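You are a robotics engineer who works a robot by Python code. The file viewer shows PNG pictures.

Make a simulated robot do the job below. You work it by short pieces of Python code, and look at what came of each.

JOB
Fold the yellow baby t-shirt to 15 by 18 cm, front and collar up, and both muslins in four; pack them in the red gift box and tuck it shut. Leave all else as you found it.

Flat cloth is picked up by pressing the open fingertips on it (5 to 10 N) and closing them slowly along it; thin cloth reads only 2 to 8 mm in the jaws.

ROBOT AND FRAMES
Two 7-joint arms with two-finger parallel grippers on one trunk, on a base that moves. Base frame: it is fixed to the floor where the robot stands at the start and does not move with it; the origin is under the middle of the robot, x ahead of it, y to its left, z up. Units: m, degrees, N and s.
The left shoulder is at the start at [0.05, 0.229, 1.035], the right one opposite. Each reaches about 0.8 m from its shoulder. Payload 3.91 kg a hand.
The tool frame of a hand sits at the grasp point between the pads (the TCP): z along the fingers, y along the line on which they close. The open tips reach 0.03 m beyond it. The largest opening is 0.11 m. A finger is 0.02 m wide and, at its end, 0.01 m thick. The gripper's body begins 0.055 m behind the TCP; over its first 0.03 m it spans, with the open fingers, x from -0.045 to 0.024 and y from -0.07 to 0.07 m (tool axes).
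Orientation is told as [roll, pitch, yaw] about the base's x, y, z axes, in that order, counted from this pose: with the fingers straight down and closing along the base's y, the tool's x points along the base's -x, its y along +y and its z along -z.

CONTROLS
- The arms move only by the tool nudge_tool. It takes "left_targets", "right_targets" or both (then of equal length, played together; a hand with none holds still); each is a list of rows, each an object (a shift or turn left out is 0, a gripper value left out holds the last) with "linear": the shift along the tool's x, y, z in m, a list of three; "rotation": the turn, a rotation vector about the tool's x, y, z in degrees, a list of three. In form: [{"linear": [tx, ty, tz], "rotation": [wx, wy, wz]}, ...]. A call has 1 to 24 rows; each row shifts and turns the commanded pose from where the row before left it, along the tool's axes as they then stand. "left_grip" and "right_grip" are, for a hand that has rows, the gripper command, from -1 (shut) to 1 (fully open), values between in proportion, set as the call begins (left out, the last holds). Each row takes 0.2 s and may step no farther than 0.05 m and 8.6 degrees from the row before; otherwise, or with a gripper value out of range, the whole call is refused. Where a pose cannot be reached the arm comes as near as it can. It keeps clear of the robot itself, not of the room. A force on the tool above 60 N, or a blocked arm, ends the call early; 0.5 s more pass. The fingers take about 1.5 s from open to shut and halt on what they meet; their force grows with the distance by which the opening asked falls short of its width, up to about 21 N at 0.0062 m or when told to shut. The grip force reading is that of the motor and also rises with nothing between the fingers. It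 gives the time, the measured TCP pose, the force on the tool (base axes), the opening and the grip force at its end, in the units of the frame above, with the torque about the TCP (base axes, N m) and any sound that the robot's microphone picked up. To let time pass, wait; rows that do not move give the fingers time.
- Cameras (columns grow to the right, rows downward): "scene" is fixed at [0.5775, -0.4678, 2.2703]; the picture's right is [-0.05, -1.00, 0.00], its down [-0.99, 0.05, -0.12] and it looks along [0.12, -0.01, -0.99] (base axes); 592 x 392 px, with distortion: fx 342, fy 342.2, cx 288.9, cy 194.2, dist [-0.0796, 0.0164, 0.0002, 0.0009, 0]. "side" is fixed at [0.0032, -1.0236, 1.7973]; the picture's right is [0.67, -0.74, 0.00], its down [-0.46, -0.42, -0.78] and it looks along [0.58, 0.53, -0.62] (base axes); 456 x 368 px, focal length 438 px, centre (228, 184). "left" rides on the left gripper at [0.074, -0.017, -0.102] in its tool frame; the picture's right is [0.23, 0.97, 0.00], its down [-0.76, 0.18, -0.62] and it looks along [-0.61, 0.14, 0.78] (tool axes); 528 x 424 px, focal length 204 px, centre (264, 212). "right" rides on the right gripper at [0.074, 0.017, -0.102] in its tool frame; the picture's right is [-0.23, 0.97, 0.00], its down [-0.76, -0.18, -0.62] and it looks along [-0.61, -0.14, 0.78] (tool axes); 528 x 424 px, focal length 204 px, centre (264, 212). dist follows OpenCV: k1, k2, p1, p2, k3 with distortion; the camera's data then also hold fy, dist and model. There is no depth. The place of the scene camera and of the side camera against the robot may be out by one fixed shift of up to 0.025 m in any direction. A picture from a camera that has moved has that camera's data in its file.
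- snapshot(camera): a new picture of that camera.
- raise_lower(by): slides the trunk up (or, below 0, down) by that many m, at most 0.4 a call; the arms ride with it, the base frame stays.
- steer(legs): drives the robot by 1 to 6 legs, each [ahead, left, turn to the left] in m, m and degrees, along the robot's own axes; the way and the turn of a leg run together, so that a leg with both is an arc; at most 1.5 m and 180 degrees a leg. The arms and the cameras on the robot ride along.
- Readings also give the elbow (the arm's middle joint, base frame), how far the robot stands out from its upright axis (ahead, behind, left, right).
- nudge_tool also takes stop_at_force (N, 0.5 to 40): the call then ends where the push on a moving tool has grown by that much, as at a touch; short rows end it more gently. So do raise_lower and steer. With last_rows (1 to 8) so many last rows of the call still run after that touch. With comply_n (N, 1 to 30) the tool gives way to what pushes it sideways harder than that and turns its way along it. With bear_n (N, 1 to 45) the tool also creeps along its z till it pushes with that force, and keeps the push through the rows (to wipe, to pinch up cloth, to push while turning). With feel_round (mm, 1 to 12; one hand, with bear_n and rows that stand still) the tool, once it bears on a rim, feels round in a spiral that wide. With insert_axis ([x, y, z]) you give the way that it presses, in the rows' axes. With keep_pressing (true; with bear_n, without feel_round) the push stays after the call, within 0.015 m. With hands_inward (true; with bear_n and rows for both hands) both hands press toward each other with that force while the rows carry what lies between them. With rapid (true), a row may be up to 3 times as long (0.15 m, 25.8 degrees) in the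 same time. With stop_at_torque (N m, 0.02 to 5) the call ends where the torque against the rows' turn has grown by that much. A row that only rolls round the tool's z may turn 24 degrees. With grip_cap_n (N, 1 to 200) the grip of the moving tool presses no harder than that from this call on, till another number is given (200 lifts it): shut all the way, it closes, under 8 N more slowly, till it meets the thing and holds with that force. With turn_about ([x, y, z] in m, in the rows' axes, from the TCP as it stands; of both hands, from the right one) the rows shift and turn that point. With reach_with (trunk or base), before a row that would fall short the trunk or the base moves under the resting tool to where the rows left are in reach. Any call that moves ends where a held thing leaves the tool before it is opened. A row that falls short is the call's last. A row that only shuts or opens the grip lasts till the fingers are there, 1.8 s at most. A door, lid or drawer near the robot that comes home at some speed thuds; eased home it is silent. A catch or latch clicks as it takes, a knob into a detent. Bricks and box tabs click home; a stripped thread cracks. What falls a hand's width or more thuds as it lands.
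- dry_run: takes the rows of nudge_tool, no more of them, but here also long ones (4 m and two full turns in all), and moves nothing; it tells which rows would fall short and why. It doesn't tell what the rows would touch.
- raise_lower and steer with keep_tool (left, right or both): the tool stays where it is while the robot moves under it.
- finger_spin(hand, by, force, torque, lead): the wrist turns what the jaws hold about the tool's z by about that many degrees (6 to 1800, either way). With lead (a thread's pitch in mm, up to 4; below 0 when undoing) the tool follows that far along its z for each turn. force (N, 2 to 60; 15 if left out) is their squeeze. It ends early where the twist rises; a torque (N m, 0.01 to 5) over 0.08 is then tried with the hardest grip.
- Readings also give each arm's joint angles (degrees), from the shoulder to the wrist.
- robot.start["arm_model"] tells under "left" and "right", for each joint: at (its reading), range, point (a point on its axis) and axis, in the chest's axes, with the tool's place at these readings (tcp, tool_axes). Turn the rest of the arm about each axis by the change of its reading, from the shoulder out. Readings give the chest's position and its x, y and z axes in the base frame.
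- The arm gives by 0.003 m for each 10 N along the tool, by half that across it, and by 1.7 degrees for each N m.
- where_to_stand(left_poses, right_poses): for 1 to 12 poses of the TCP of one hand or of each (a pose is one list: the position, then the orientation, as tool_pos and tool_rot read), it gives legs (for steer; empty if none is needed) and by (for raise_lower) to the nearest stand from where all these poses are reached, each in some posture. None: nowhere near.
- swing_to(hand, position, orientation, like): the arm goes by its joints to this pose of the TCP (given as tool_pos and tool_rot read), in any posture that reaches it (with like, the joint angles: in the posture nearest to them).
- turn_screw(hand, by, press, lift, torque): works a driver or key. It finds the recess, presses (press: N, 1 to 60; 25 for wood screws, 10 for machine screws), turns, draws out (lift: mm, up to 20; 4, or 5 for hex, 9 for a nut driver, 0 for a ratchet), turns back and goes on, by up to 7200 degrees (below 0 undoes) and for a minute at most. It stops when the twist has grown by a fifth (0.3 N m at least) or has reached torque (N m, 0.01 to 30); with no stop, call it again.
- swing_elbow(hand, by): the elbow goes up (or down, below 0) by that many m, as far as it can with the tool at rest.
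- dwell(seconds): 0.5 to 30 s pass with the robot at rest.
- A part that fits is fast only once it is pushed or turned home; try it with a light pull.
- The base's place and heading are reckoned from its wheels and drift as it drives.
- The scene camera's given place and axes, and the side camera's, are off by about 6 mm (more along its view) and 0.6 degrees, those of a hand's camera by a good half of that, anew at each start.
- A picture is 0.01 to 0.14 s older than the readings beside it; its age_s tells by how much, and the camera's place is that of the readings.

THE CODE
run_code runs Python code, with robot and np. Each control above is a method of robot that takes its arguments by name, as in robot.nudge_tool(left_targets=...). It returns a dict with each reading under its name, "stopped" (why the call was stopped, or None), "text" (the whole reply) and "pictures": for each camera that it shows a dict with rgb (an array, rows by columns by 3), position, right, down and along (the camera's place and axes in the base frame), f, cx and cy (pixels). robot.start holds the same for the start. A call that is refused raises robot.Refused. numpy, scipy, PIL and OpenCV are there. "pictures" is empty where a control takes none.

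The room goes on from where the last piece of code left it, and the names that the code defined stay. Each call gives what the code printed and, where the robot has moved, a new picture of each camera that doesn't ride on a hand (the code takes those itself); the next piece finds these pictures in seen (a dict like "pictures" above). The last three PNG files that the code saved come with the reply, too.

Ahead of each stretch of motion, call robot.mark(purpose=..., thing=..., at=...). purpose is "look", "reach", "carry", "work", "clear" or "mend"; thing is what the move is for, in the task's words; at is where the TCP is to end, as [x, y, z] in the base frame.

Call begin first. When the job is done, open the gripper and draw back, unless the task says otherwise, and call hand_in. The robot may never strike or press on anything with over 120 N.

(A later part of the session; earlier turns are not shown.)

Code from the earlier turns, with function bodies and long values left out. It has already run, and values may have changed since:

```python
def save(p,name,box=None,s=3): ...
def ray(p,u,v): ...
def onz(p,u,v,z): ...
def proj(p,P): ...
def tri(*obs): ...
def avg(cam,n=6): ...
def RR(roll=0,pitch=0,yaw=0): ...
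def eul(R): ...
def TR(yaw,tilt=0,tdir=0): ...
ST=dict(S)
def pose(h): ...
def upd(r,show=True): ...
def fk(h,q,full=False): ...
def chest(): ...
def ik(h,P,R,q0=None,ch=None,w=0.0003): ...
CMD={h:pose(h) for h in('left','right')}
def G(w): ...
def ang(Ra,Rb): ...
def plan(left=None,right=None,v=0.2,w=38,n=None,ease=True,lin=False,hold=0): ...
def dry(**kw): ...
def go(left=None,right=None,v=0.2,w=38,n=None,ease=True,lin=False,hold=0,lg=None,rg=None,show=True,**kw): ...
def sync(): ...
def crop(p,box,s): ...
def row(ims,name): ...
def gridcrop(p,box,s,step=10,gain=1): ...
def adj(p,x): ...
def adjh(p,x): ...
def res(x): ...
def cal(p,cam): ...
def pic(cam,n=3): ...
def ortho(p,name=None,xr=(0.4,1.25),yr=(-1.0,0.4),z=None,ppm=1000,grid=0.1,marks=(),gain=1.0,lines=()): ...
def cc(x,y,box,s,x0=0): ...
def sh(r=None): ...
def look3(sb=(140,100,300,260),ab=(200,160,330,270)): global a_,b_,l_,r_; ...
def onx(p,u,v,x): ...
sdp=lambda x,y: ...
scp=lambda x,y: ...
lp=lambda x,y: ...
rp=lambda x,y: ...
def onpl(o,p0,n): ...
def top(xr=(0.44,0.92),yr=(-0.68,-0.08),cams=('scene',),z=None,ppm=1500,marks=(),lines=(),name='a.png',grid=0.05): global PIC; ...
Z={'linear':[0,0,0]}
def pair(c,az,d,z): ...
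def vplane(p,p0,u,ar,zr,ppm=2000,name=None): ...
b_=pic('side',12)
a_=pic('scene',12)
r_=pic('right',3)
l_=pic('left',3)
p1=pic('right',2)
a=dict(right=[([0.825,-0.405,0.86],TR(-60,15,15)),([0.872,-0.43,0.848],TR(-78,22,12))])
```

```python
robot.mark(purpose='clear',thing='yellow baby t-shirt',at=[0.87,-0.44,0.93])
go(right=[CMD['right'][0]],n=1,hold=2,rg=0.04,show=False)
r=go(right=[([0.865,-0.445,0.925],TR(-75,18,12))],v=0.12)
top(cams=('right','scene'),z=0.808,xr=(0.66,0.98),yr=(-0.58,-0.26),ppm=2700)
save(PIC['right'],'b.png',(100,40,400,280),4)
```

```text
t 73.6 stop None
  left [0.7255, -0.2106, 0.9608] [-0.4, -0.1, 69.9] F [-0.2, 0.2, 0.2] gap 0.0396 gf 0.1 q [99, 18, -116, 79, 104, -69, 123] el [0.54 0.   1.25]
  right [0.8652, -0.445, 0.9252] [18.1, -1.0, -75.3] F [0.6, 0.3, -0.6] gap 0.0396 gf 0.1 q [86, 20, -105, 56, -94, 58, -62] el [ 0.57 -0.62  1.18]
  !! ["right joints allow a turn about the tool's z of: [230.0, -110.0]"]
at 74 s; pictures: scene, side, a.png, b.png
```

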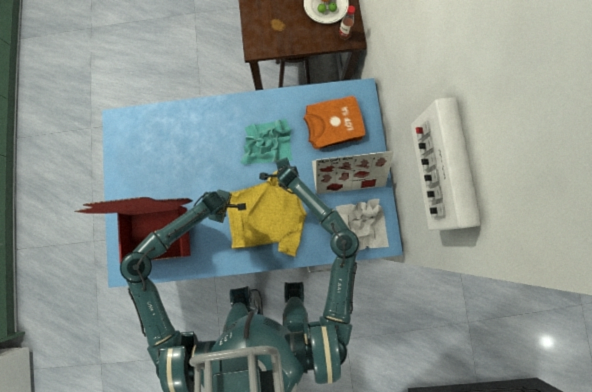

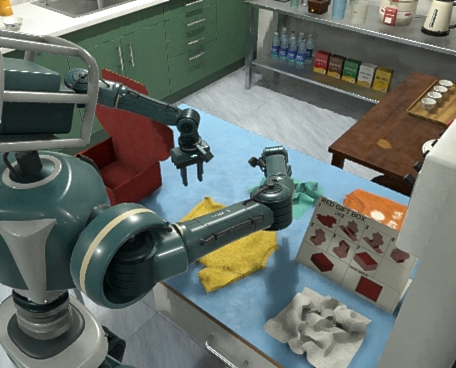

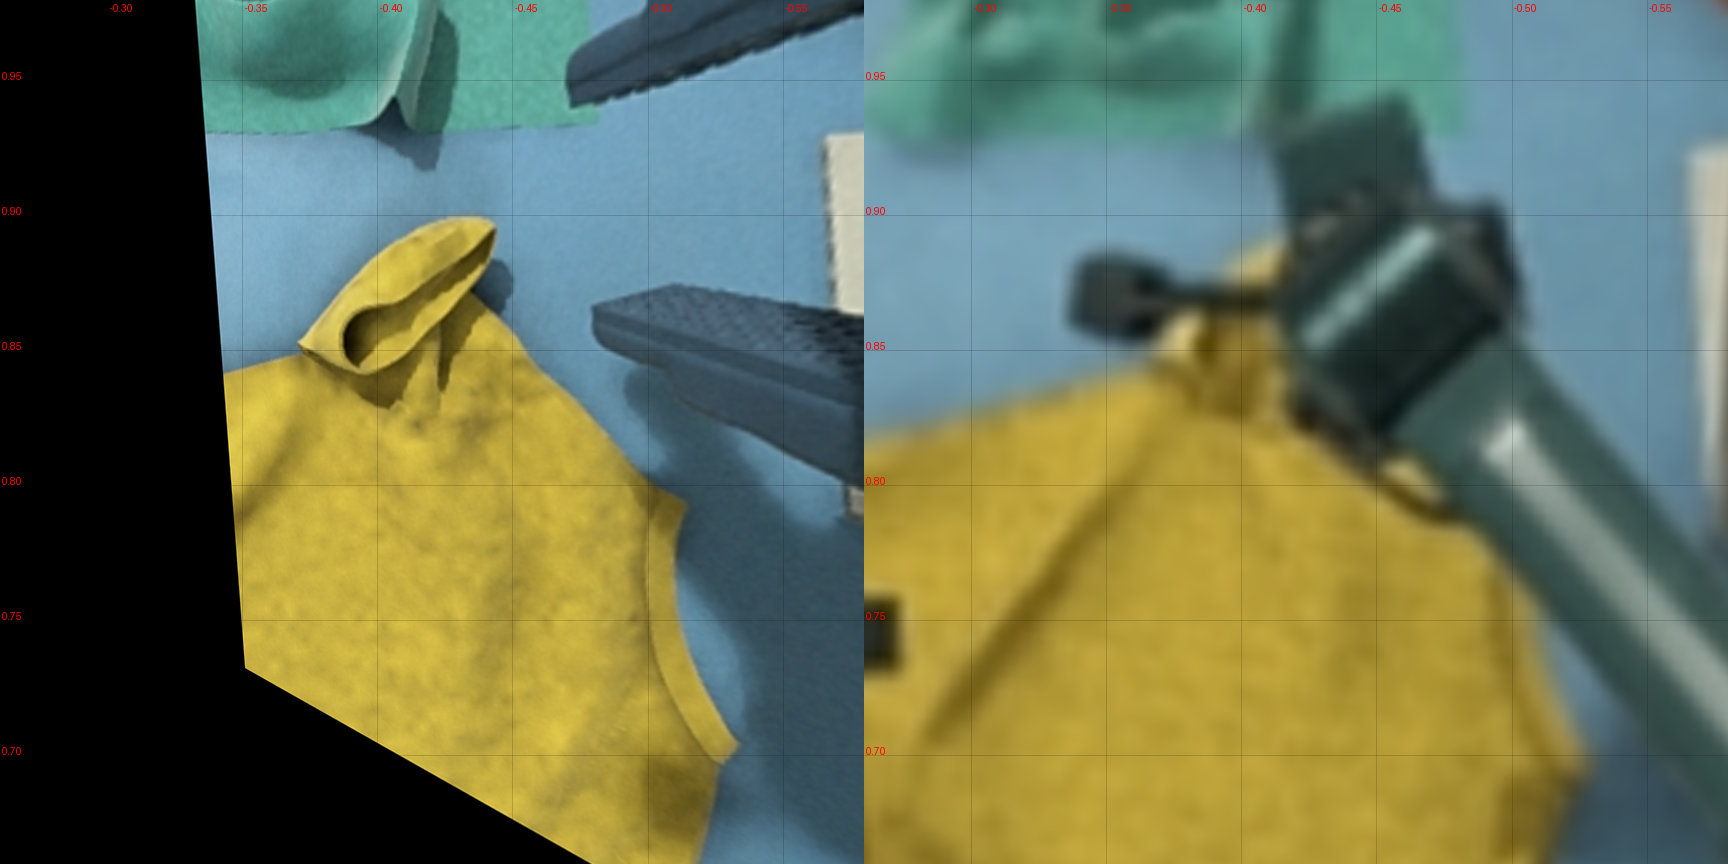

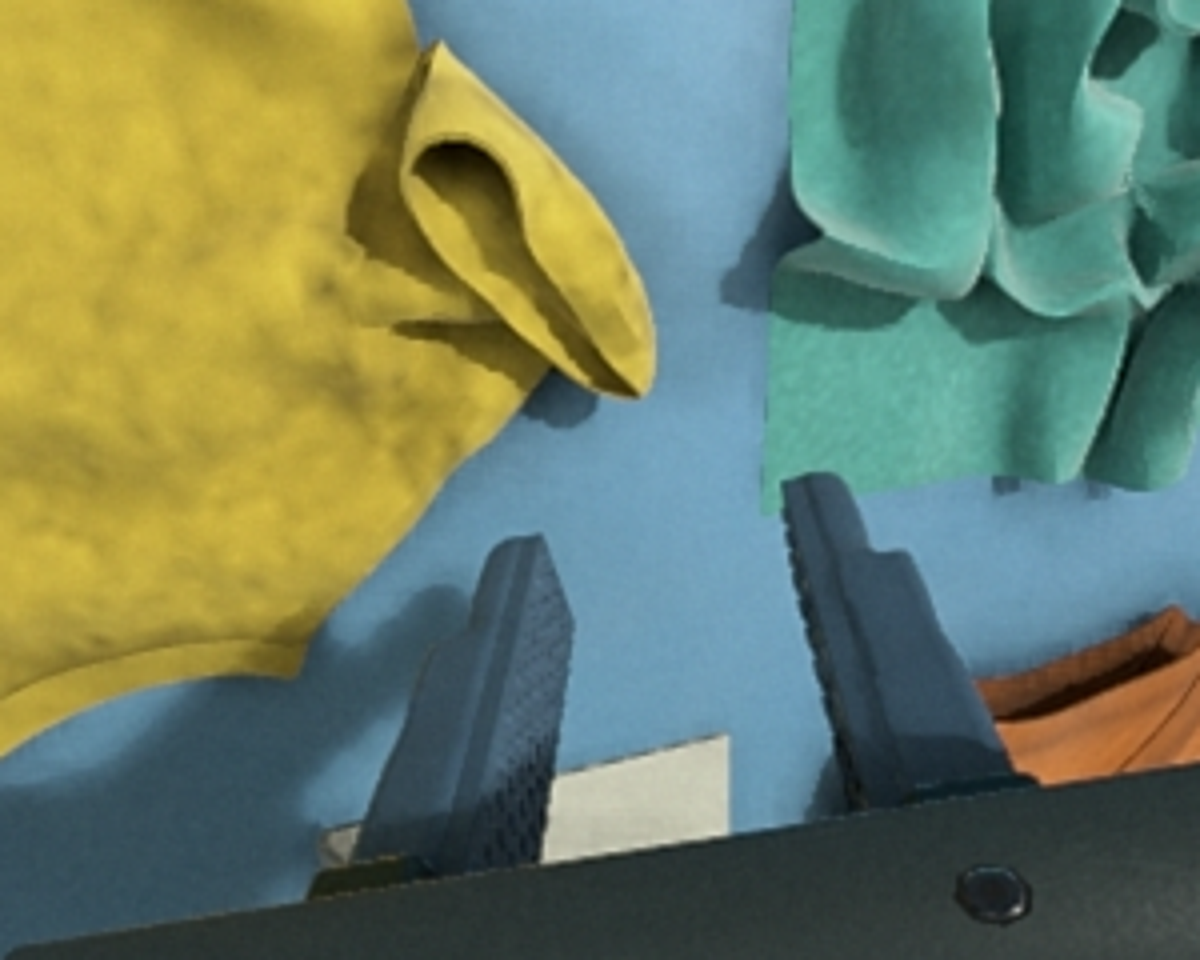

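```python
rs1=PIC['right']
print('knee',onz(l_,430/2.5,290/2.5,0.5),onz(pic('scene',2),240,289,0.5))
robot.mark(purpose='reach',thing='yellow baby t-shirt',at=[0.80,-0.21,0.83])
r=upd(robot.steer(legs=[[0.055,0.025,0]],keep_tool='both'));sync();print(ST['robot x, y, heading'],ST['chest position'])
top(cams=('left','scene'),z=0.806,xr=(0.52,0.98),yr=(-0.60,-0.12),ppm=1800)
top(cams=('right',),z=0.808,xr=(0.66,0.98),yr=(-0.58,-0.26),ppm=2700,name='b.png')
```

```text
knee [ 0.37347038 -0.41015605  0.5       ] [ 0.36260823 -0.18518233  0.5       ]
t 75.5 stop None
  left [0.7255, -0.2116, 0.9612] [-0.4, -0.1, 69.8] F [0.1, 0.1, 0.1] gap 0.0396 gf 0.0 q [101, 19, -116, 91, 100, -67, 135] el [0.59 0.03 1.26]
  right [0.8649, -0.4451, 0.925] [17.9, -0.8, -75.4] F [0.2, 0.3, -0.5] gap 0.0396 gf 0.0 q [89, 32, -109, 77, -99, 57, -51] el [ 0.6  -0.65  1.2 ]
[0.2616, -0.2947, 2.8] [0.2604, -0.2956, 1.2148]
at 76 s; pictures: scene, side, a.png, b.png
```

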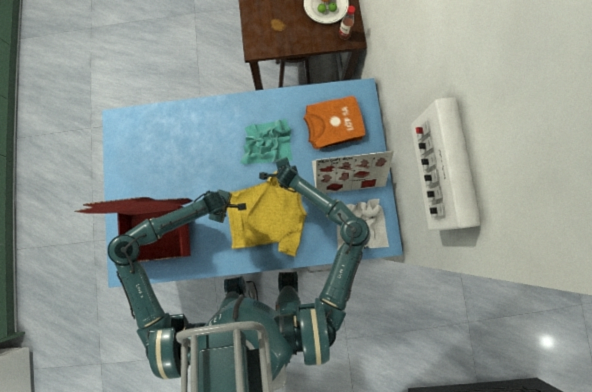

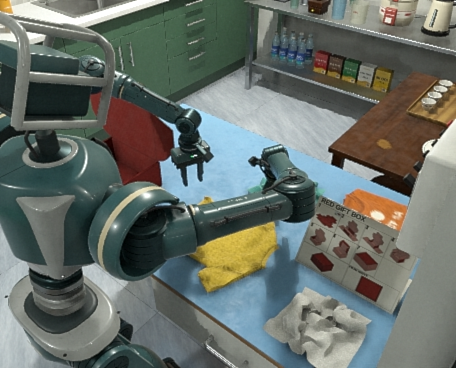

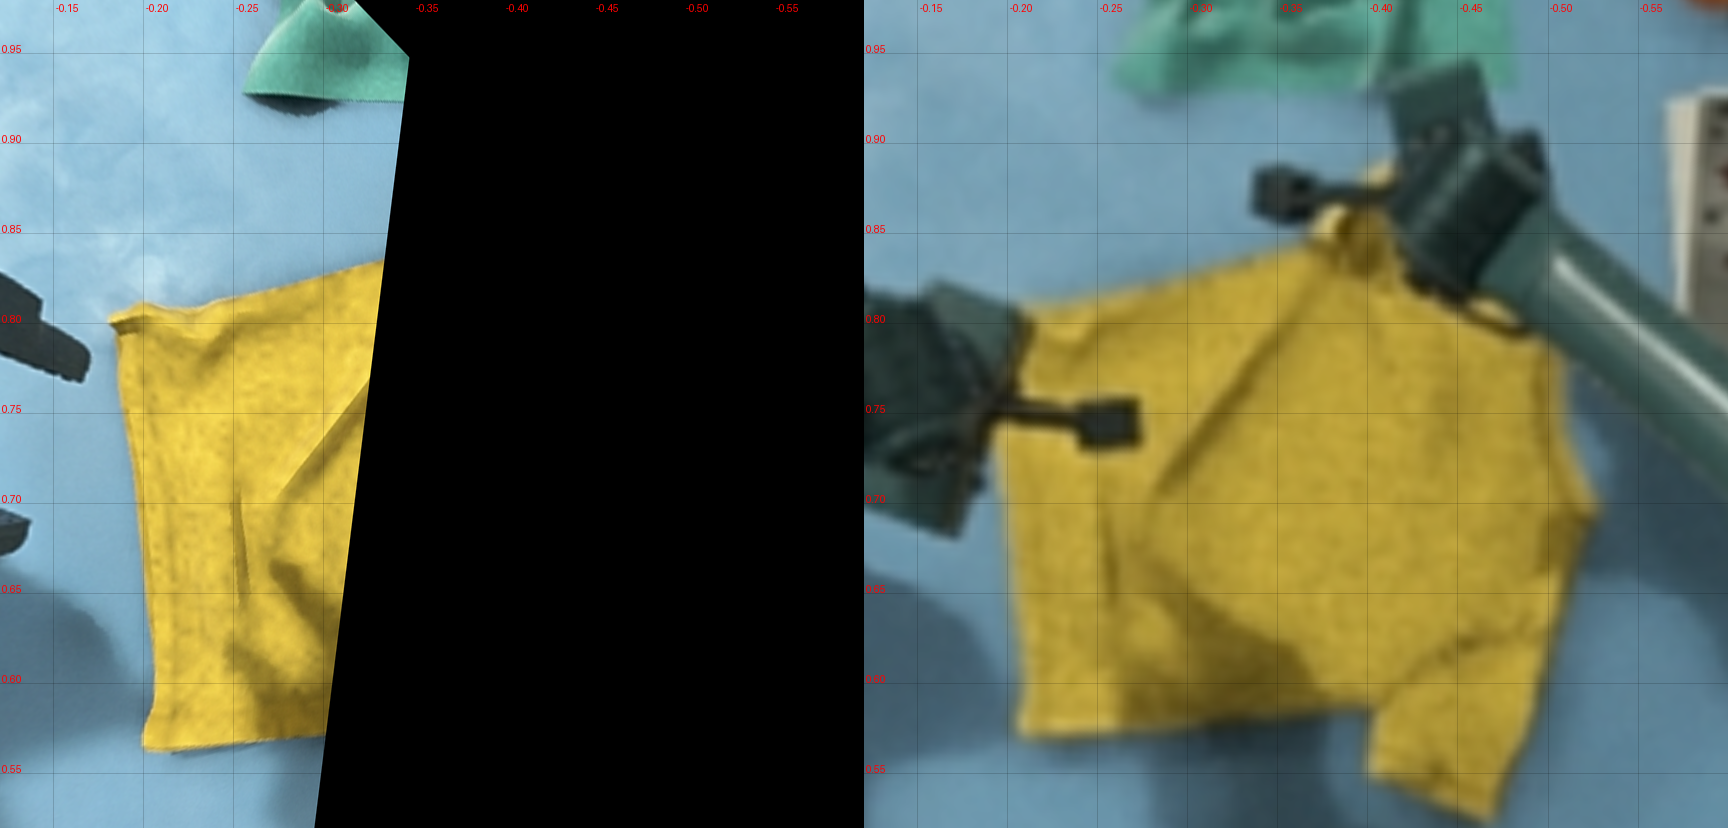

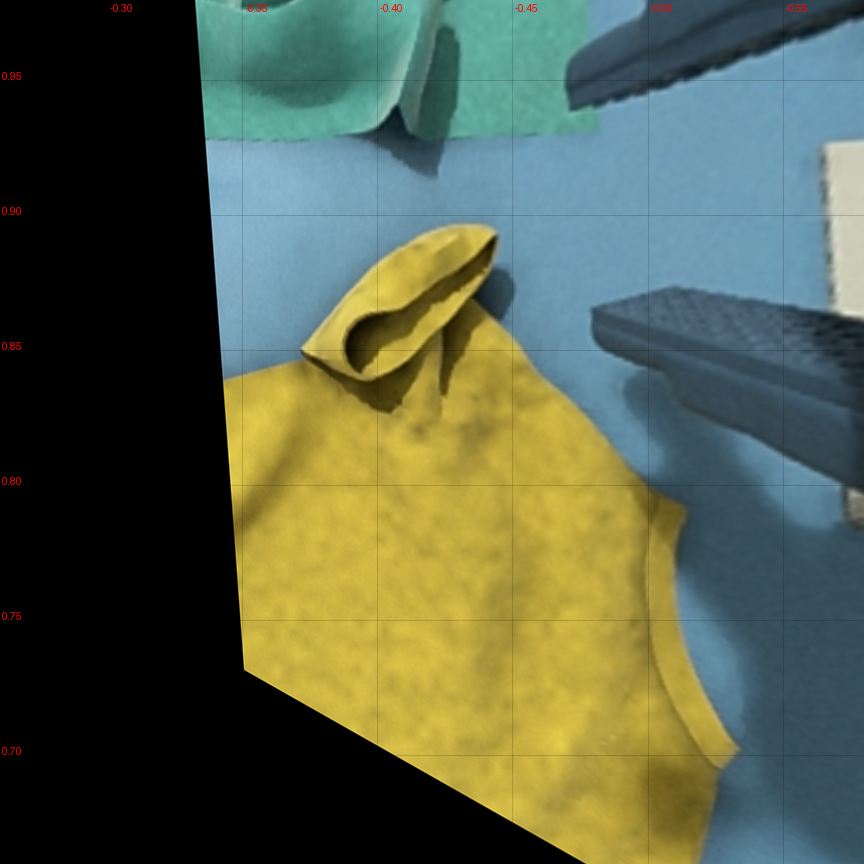

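```python
a=dict(left=[([0.79,-0.212,0.89],TR(92)),([0.798,-0.210,0.837],TR(95))],right=[([0.878,-0.430,0.90],TR(-55,12,-50)),([0.880,-0.424,0.858],TR(-50,12,-50))])
d=dry(**a)
r=go(**a,v=0.12,lg=0.036,rg=0.04)
p1=pic('left',2);p2=pic('right',2)
row([gridcrop(p1,(150,40,380,260),4,20),gridcrop(p2,(150,40,380,260),4,20)],'a.png')
```

```text
dry 6 rows: every row is in reach
t 77.6 stop None
  left [0.7982, -0.2094, 0.8365] [0.2, -0.1, 95.1] F [-0.1, 0.0, 0.0] gap 0.0356 gf 0.0 q [83, 7, -119, 58, 100, -62, 142] el [ 0.6  -0.03  1.17]
  right [0.8807, -0.424, 0.8577] [0.0, -12.0, -50.2] F [0.0, 0.4, -0.2] gap 0.0396 gf 0.1 q [81, 12, -112, 48, -93, 67, -86] el [ 0.63 -0.55  1.16]
  !! ["left joints allow a turn about the tool's z of: [310.0, -30.0]", "right joints allow a turn about the tool's z of: [260.0, -80.0]"]
at 78 s; pictures: scene, side, a.png
```

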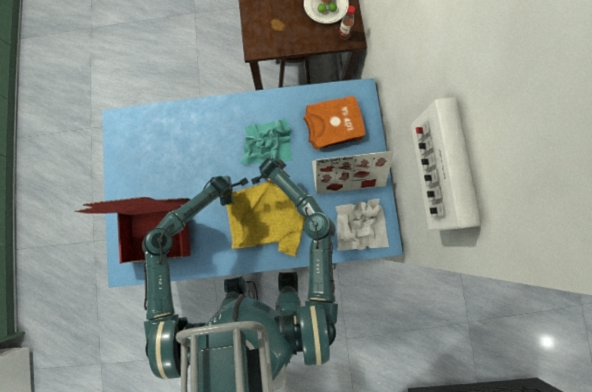

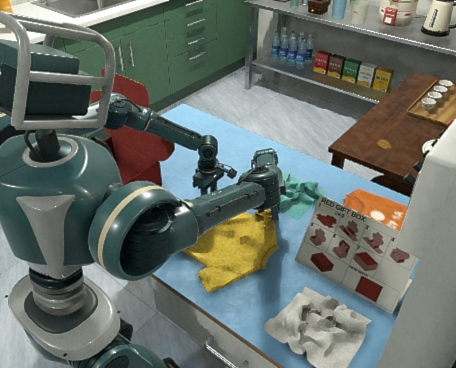

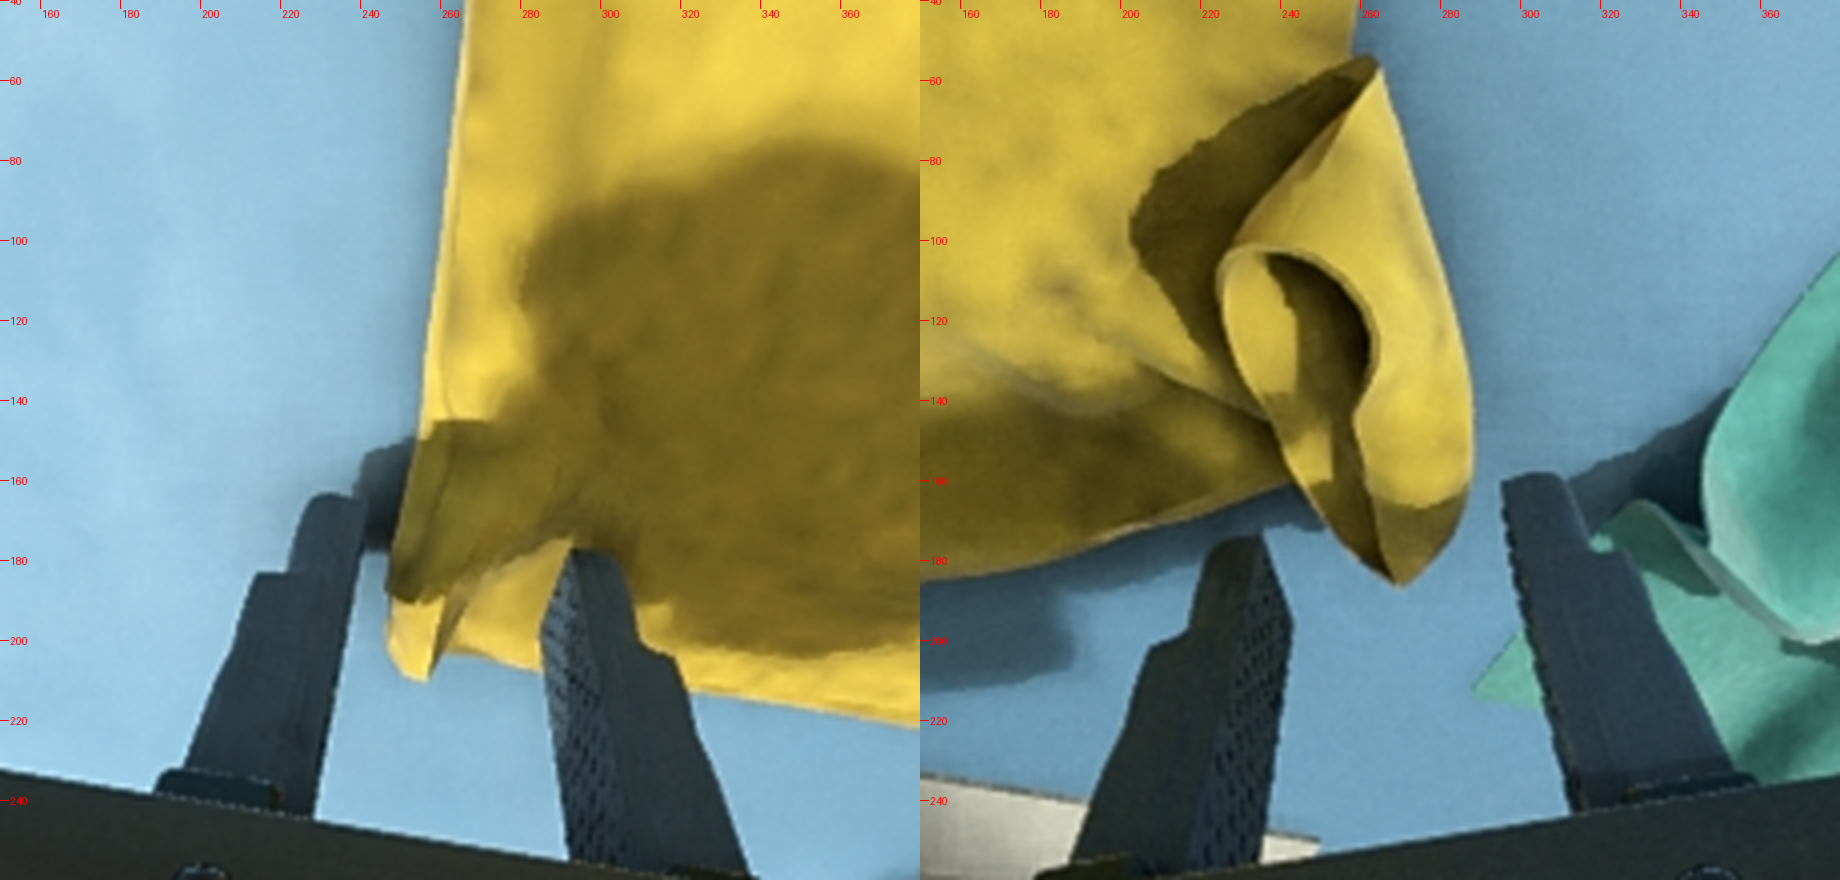

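```python
rs2=PIC['right']
print(tri((rs2,100+640/4,40+398/4),(p2,*cc(1398,586,(150,40),4,920))))
print(tri((rs2,100+440/4,40+40/4),(p2,*cc(1376,58,(150,40),4,920))))
P,R=pose('right');print('tip',P+R[:,2]*0.03)
```

```text
(array([ 0.8888, -0.4372,  0.8291]), [0.0005, 0.0005])
(array([ 0.8516, -0.3706,  0.8186]), [0.0003, 0.0003])
tip [ 0.88469259 -0.42879205  0.82835557]
at 78 s; pictures: none, as the robot has not moved
```

```python
go(left=[[0.798,-0.209,0.832]],right=[[0.881,-0.425,0.834]],v=0.08,show=False)
r=upd(robot.nudge_tool(left_targets=[Z]*3,right_targets=[Z]*3,bear_n=5));sync()
def rel(h,d): return {'linear':[float(x) for x in CMD[h][1].T@np.array(d,float)]}
n_=np.array([0.983,0.185,0]);a_x=np.array([0.185,-0.983,0])
r=upd(robot.nudge_tool(left_targets=[rel('left',-n_*0.006)]*2+[Z]*3,right_targets=[Z]*5,left_grip=-1,right_grip=-1,bear_n=5));sync()
p1=pic('left',2);p2=pic('right',2)
row([gridcrop(p1,(150,40,380,260),4,20),gridcrop(p2,(150,40,380,260),4,20)],'a.png')
```

```text
t 79.7 stop None
  left [0.7978, -0.2088, 0.8285] [0.2, -0.1, 95.1] F [-0.1, 0.2, 4.7] gap 0.0356 gf 0.1 q [82, 6, -119, 56, 100, -61, 142] el [ 0.6  -0.03  1.16]
  right [0.881, -0.4251, 0.8337] [0.0, -12.0, -50.2] F [-0.4, 0.8, 5.2] gap 0.0396 gf 0.0 q [78, 10, -112, 43, -94, 65, -88] el [ 0.62 -0.54  1.14]
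  !! ["left joints allow a turn about the tool's z of: [310.0, -30.0]", "right joints allow a turn about the tool's z of: [260.0, -80.0]"]
t 80.8 stop None
  left [0.7864, -0.2116, 0.8287] [0.0, 0.0, 95.2] F [0.8, 0.1, 4.1] gap 0.0032 gf 20.7 q [82, 8, -119, 60, 99, -60, 145] el [ 0.6  -0.03  1.16]
  right [0.8809, -0.4255, 0.8336] [-0.1, -12.0, -50.1] F [-0.6, 0.6, 5.1] gap 0.005 gf 10.1 q [78, 10, -112, 42, -94, 65, -88] el [ 0.62 -0.54  1.14]
  !! ["left joints allow a turn about the tool's z of: [310.0, -30.0]", "right joints allow a turn about the tool's z of: [260.0, -80.0]"]
at 81 s; pictures: scene, side, a.png
```

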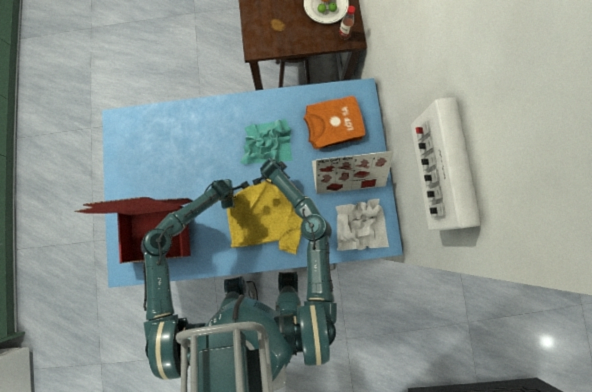

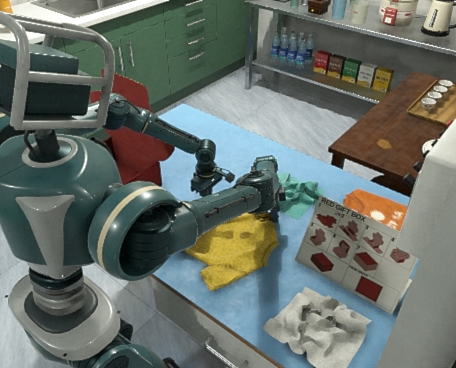

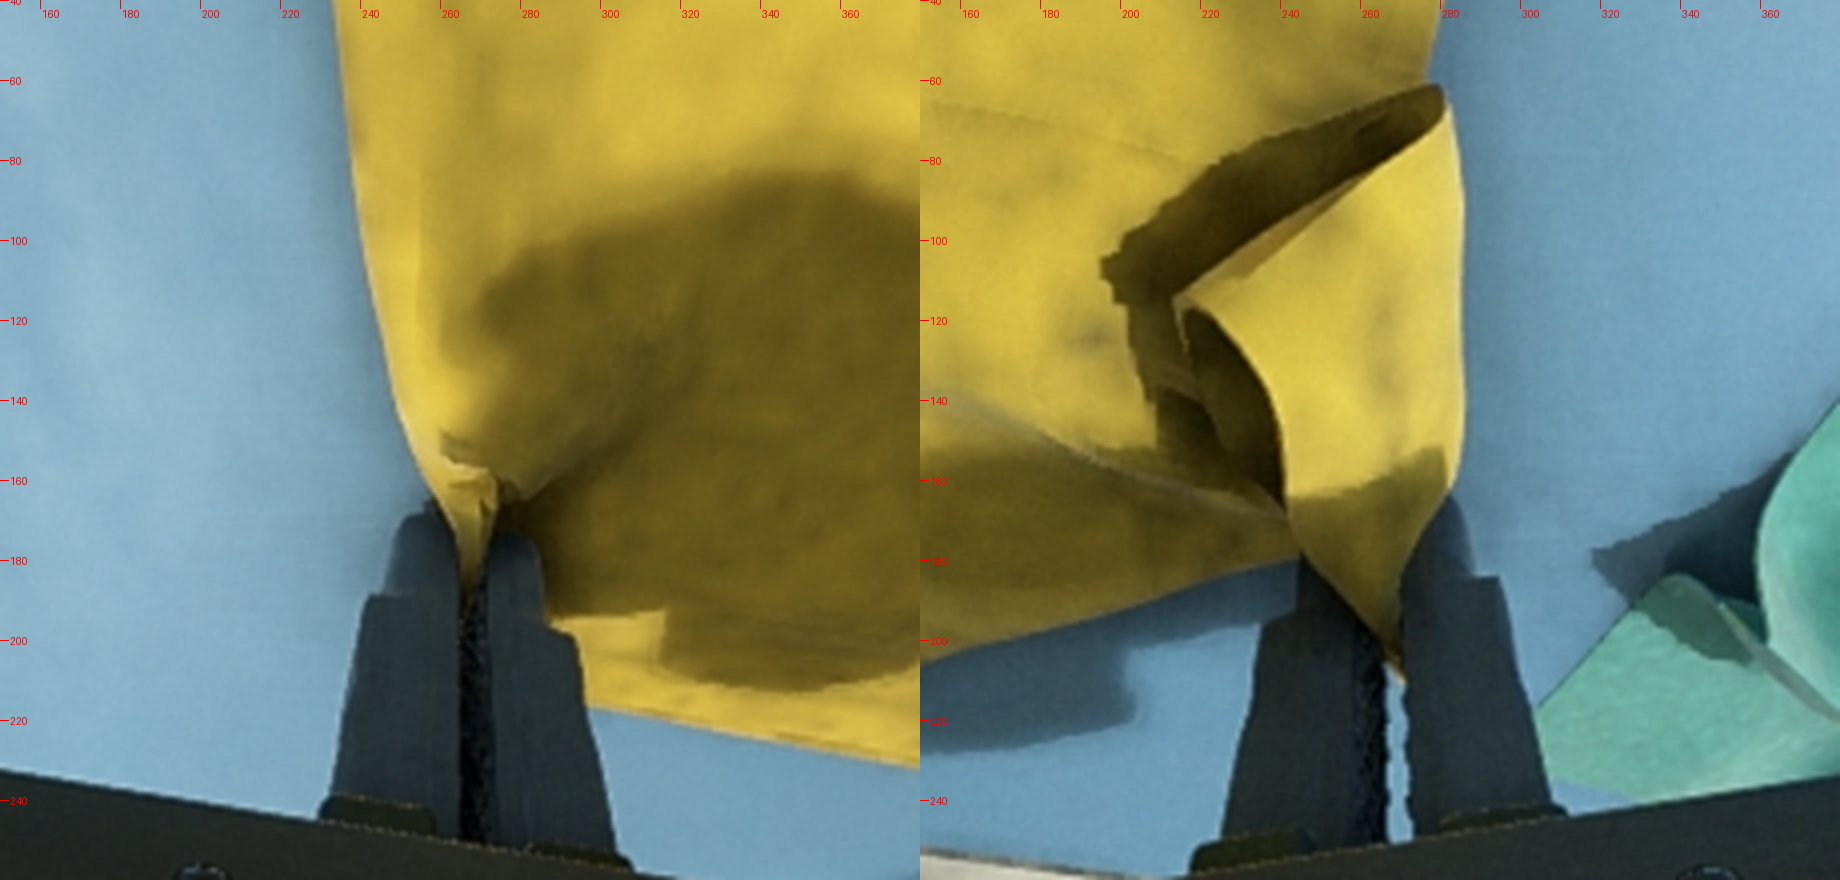

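```python
O_=np.array([0.686,-0.194,0])
def SP(a,n,z): p=O_+a*a_x+n*n_;p[2]=z;return p
def T(tip,R): return (np.array(tip,float)-R[:,2]*0.03,R)
def tip(h): P,R=pose(h);return P+R[:,2]*0.03
def sco(p): d=np.array(p)-O_;return round(float(d@a_x),3),round(float(d@n_),3),round(float(p[2]),3)
print(sco(tip('left')),sco(tip('right')))
robot.mark(purpose='work',thing='yellow baby t-shirt',at=list(map(float,SP(0.265,0.0,0.845).round(3))))
a=dict(left=[T(SP(0.034,0.092,0.818),TR(95,8,10)),T(SP(0.032,0.078,0.828),TR(96,20,10)),T(SP(0.030,0.064,0.826),TR(97,31,10)),T(SP(0.028,0.055,0.818),TR(98,38,10))],
       right=[T(SP(0.265,0.135,0.845),TR(-62,12,-20)),T(SP(0.265,0.085,0.87),TR(-78,20,10)),T(SP(0.265,0.035,0.855),TR(-92,30,10)),T(SP(0.265,-0.002,0.822),TR(-102,36,10))])
d=dry(**a)
if 'every row' in d['text']:
    r=go(**a,v=0.09,w=25)
    top(cams=('scene','side'),z=0.812,xr=(0.48,0.92),yr=(-0.60,-0.12),ppm=1800)
    l_=pic('left',2);r_=pic('right',2);row([gridcrop(l_,(0,0,528,300),1.8,50),gridcrop(r_,(0,0,528,300),1.8,50)],'b.png')
```

```text
(0.036, 0.095, 0.799) (0.269, 0.152, 0.804)
dry 10 rows: every row is in reach
t 84.4 stop None
  left [0.7261, -0.2146, 0.8385] [-38.1, -1.2, 98.3] F [-1.8, -1.1, 0.4] gap 0.0032 gf 21.3 q [45, 22, -80, 100, 10, -84, 172] el [0.5  0.04 1.01]
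  right [0.7155, -0.4584, 0.8433] [34.1, 12.8, -97.9] F [0.5, 0.9, -1.2] gap 0.0043 gf 20.9 q [70, 50, -111, 116, -161, 57, 20] el [ 0.53 -0.74  1.13]
  !! ["left joints allow a turn about the tool's z of: [360.0, -40.0]", "right joints allow a turn about the tool's z of: [190.0, -220.0]"]
at 85 s; pictures: scene, side, a.png, b.png
```

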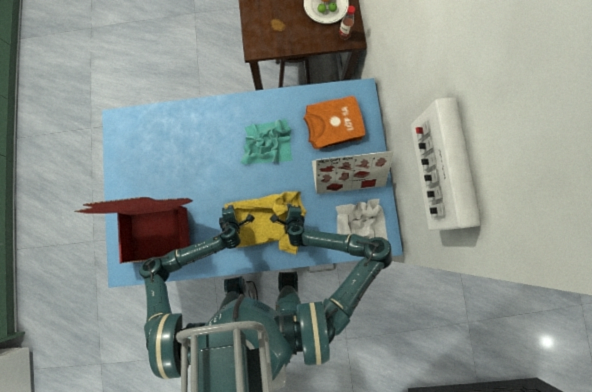

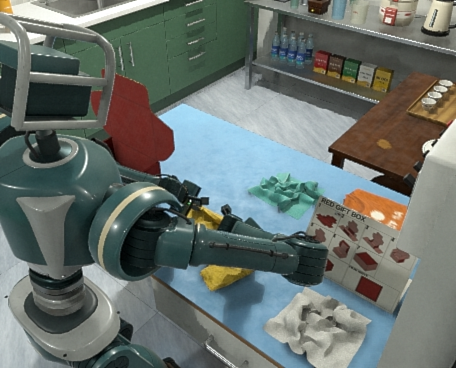

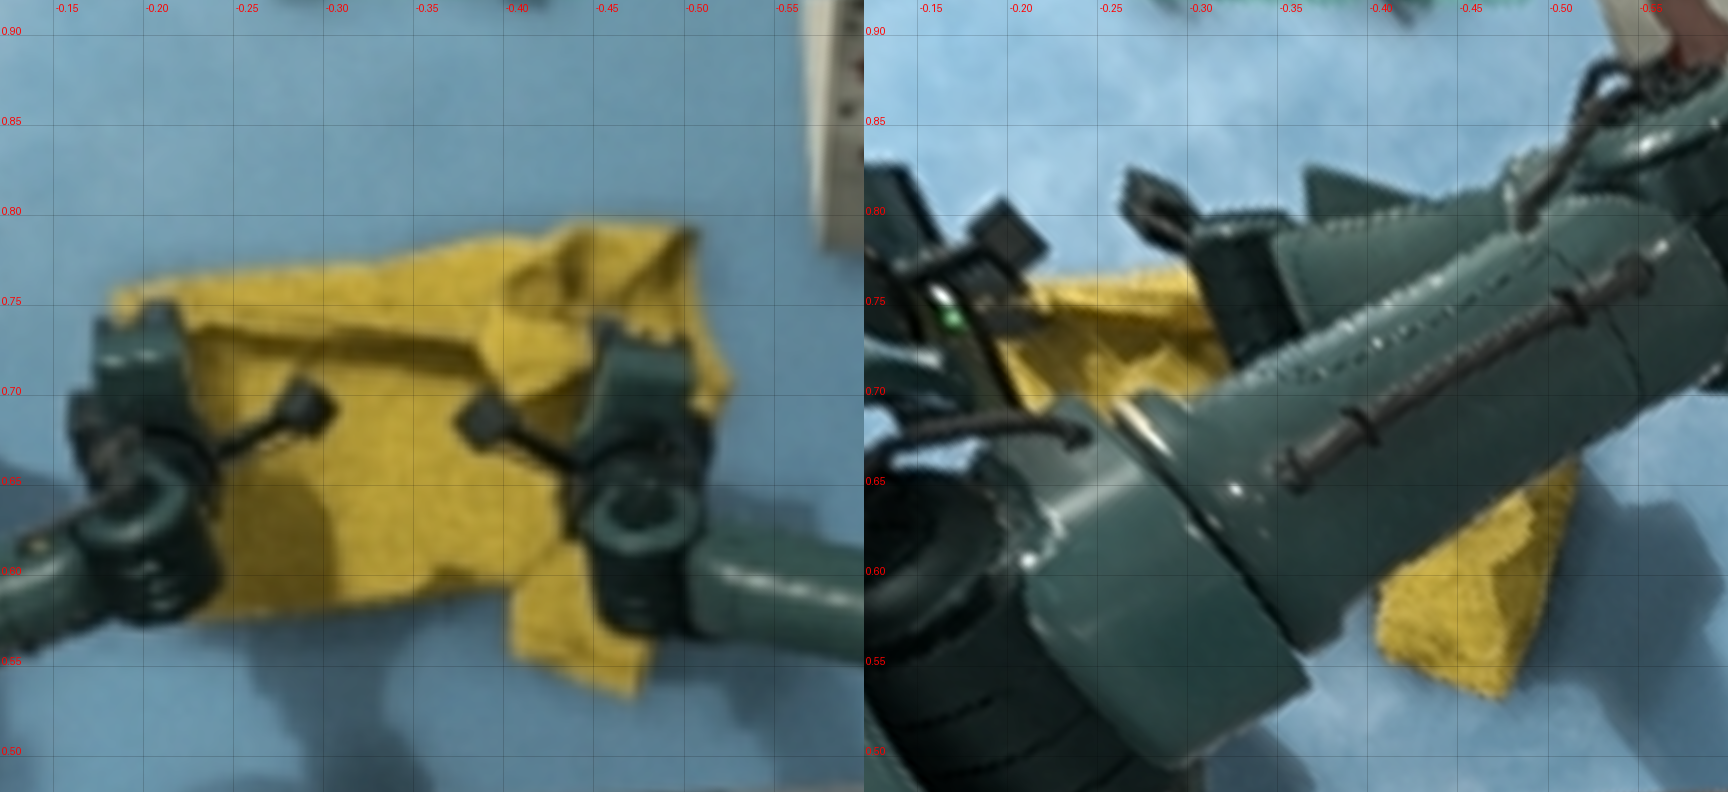

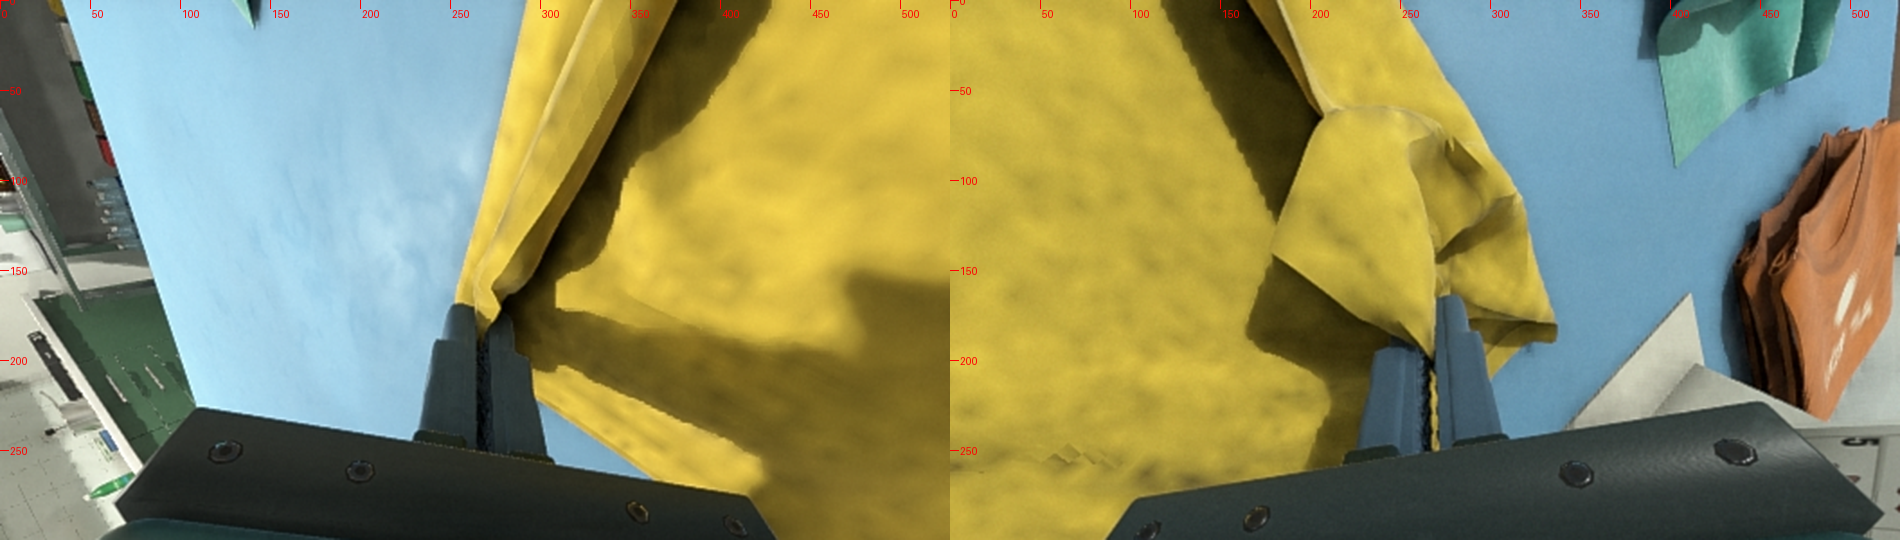

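```python
r=go(right=[T(SP(0.262,0.036,0.818),TR(-100,36,10))],v=0.05)
ln=[[SP(-0.02,0.075,0),SP(0.35,0.075,0)],[SP(-0.02,-0.075,0),SP(0.35,-0.075,0)]]
top(cams=('scene','right'),z=0.810,xr=(0.48,0.92),yr=(-0.60,-0.12),ppm=1800,lines=ln)
```

```text
t 86.0 stop None
  left [0.7262, -0.2144, 0.8387] [-38.1, -1.2, 98.3] F [-1.7, -1.0, 0.7] gap 0.0032 gf 21.2 q [45, 22, -80, 100, 10, -84, 172] el [0.5  0.05 1.01]
  right [0.7526, -0.448, 0.8424] [34.1, 11.5, -96.3] F [0.3, 0.9, -1.2] gap 0.0043 gf 21.4 q [72, 45, -110, 108, -155, 54, 15] el [ 0.55 -0.72  1.14]
  !! ["right joints allow a turn about the tool's z of: [200.0, -220.0]"]
at 86 s; pictures: scene, side, a.png
```

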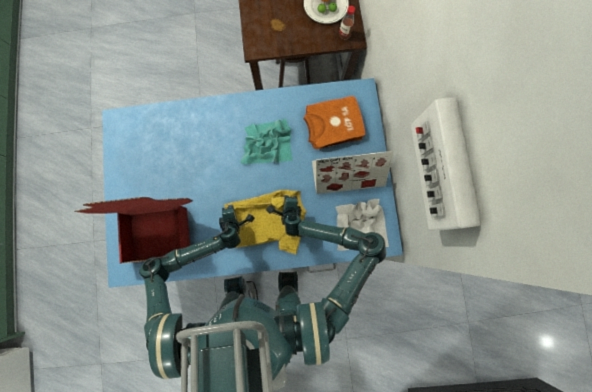

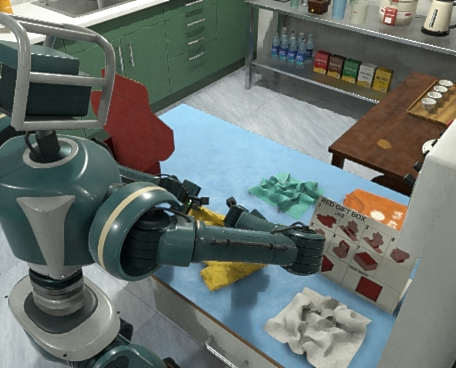

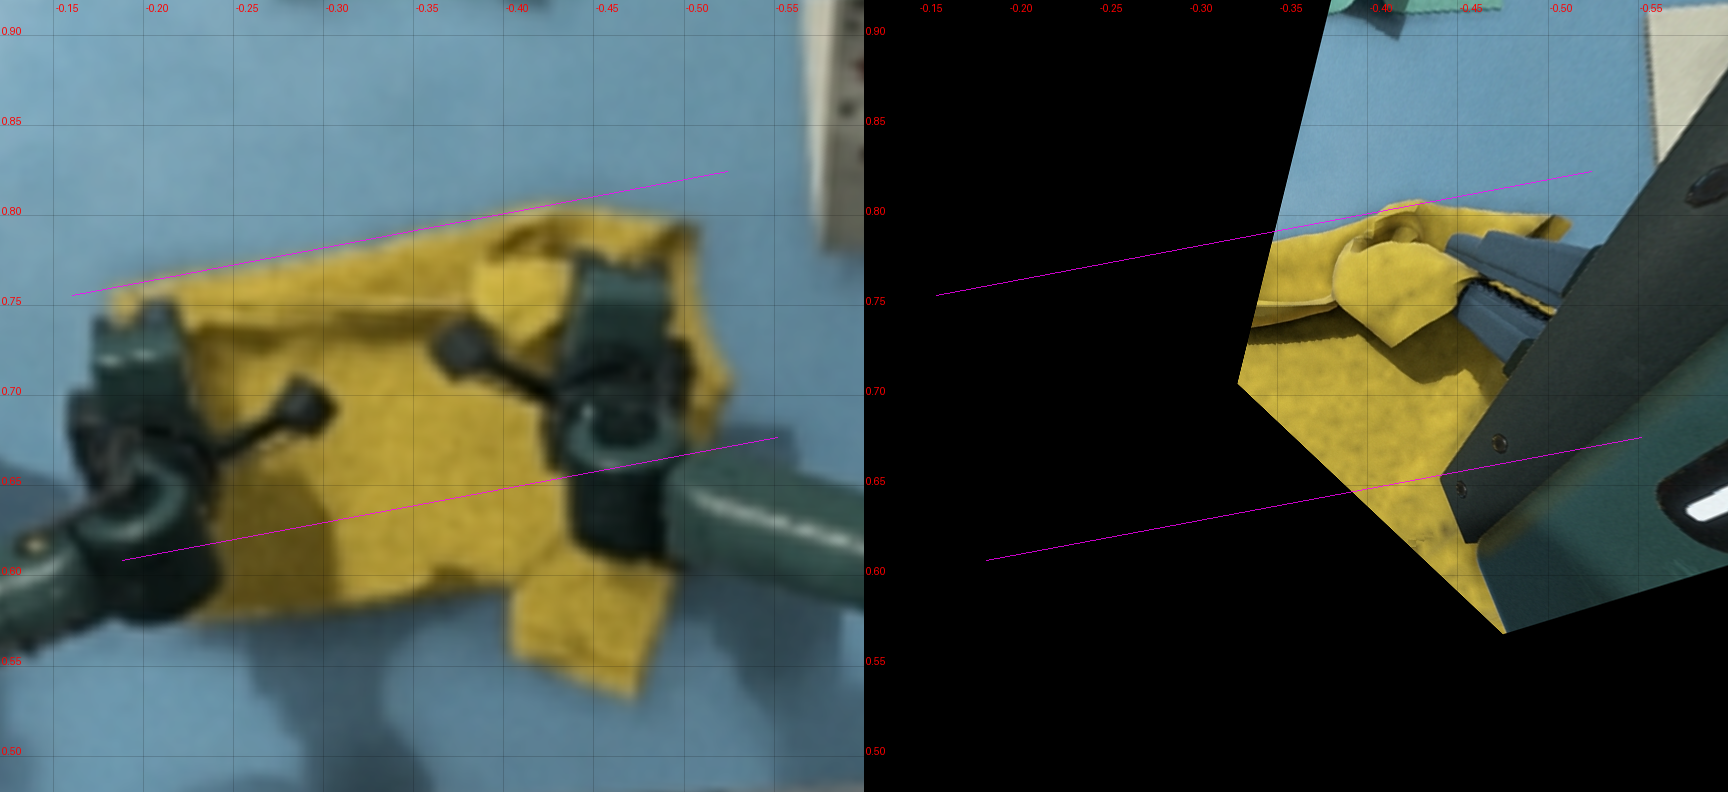

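```python
robot.mark(purpose='clear',thing='yellow baby t-shirt',at=[0.62,-0.21,0.93])
Pl,Rl=CMD['left'];Pr,Rr_=CMD['right']
go(left=[Pl+[0,0,0.003]],right=[Pr+[0,0,0.003]],n=1,hold=1,lg=0.018,rg=0.018,show=False)
robot.mark(purpose='reach',thing='yellow baby t-shirt',at=[0.575,-0.22,0.83])
a=dict(left=[(Pl-n_*0.04+[0,0,0.012],Rl),(Pl-n_*0.08+[0,0.0,0.07],TR(70,20,10)),([0.62,-0.17,0.99],TR(-10,5,10)),([0.60,-0.17,1.0],TR(-80))],
       right=[(Pr-n_*0.045+[0,0,0.012],Rr_),(Pr-n_*0.09+[0,-0.01,0.07],TR(-95,20,10)),([0.62,-0.49,0.98],TR(-90,5,10)),([0.60,-0.50,0.99],TR(-85))])
d=dry(**a)
r=go(**a,v=0.12,w=42)
top(cams=('scene','left'),z=0.810,xr=(0.48,0.92),yr=(-0.60,-0.12),ppm=1800,lines=ln)
top(cams=('right','side'),z=0.810,xr=(0.48,0.92),yr=(-0.60,-0.12),ppm=1800,lines=ln,name='b.png')
```

```text
dry 27 rows: every row is in reach
t 92.8 stop None
  left [0.6, -0.1705, 1.0002] [-0.2, 0.3, -80.2] F [-0.1, 0.0, 0.0] gap 0.018 gf 0.1 q [74, 37, -78, 124, 81, -99, 2] el [0.54 0.12 1.15]
  right [0.5995, -0.5002, 0.9891] [0.2, 0.4, -85.3] F [0.1, 0.1, -0.1] gap 0.0184 gf 0.0 q [97, 62, -106, 133, -94, 80, -21] el [ 0.5  -0.78  1.23]
  !! ["left joints allow a turn about the tool's z of: [170.0, -170.0]", "right joints allow a turn about the tool's z of: [190.0, -150.0]"]
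at 93 s; pictures: scene, side, a.png, b.png
```

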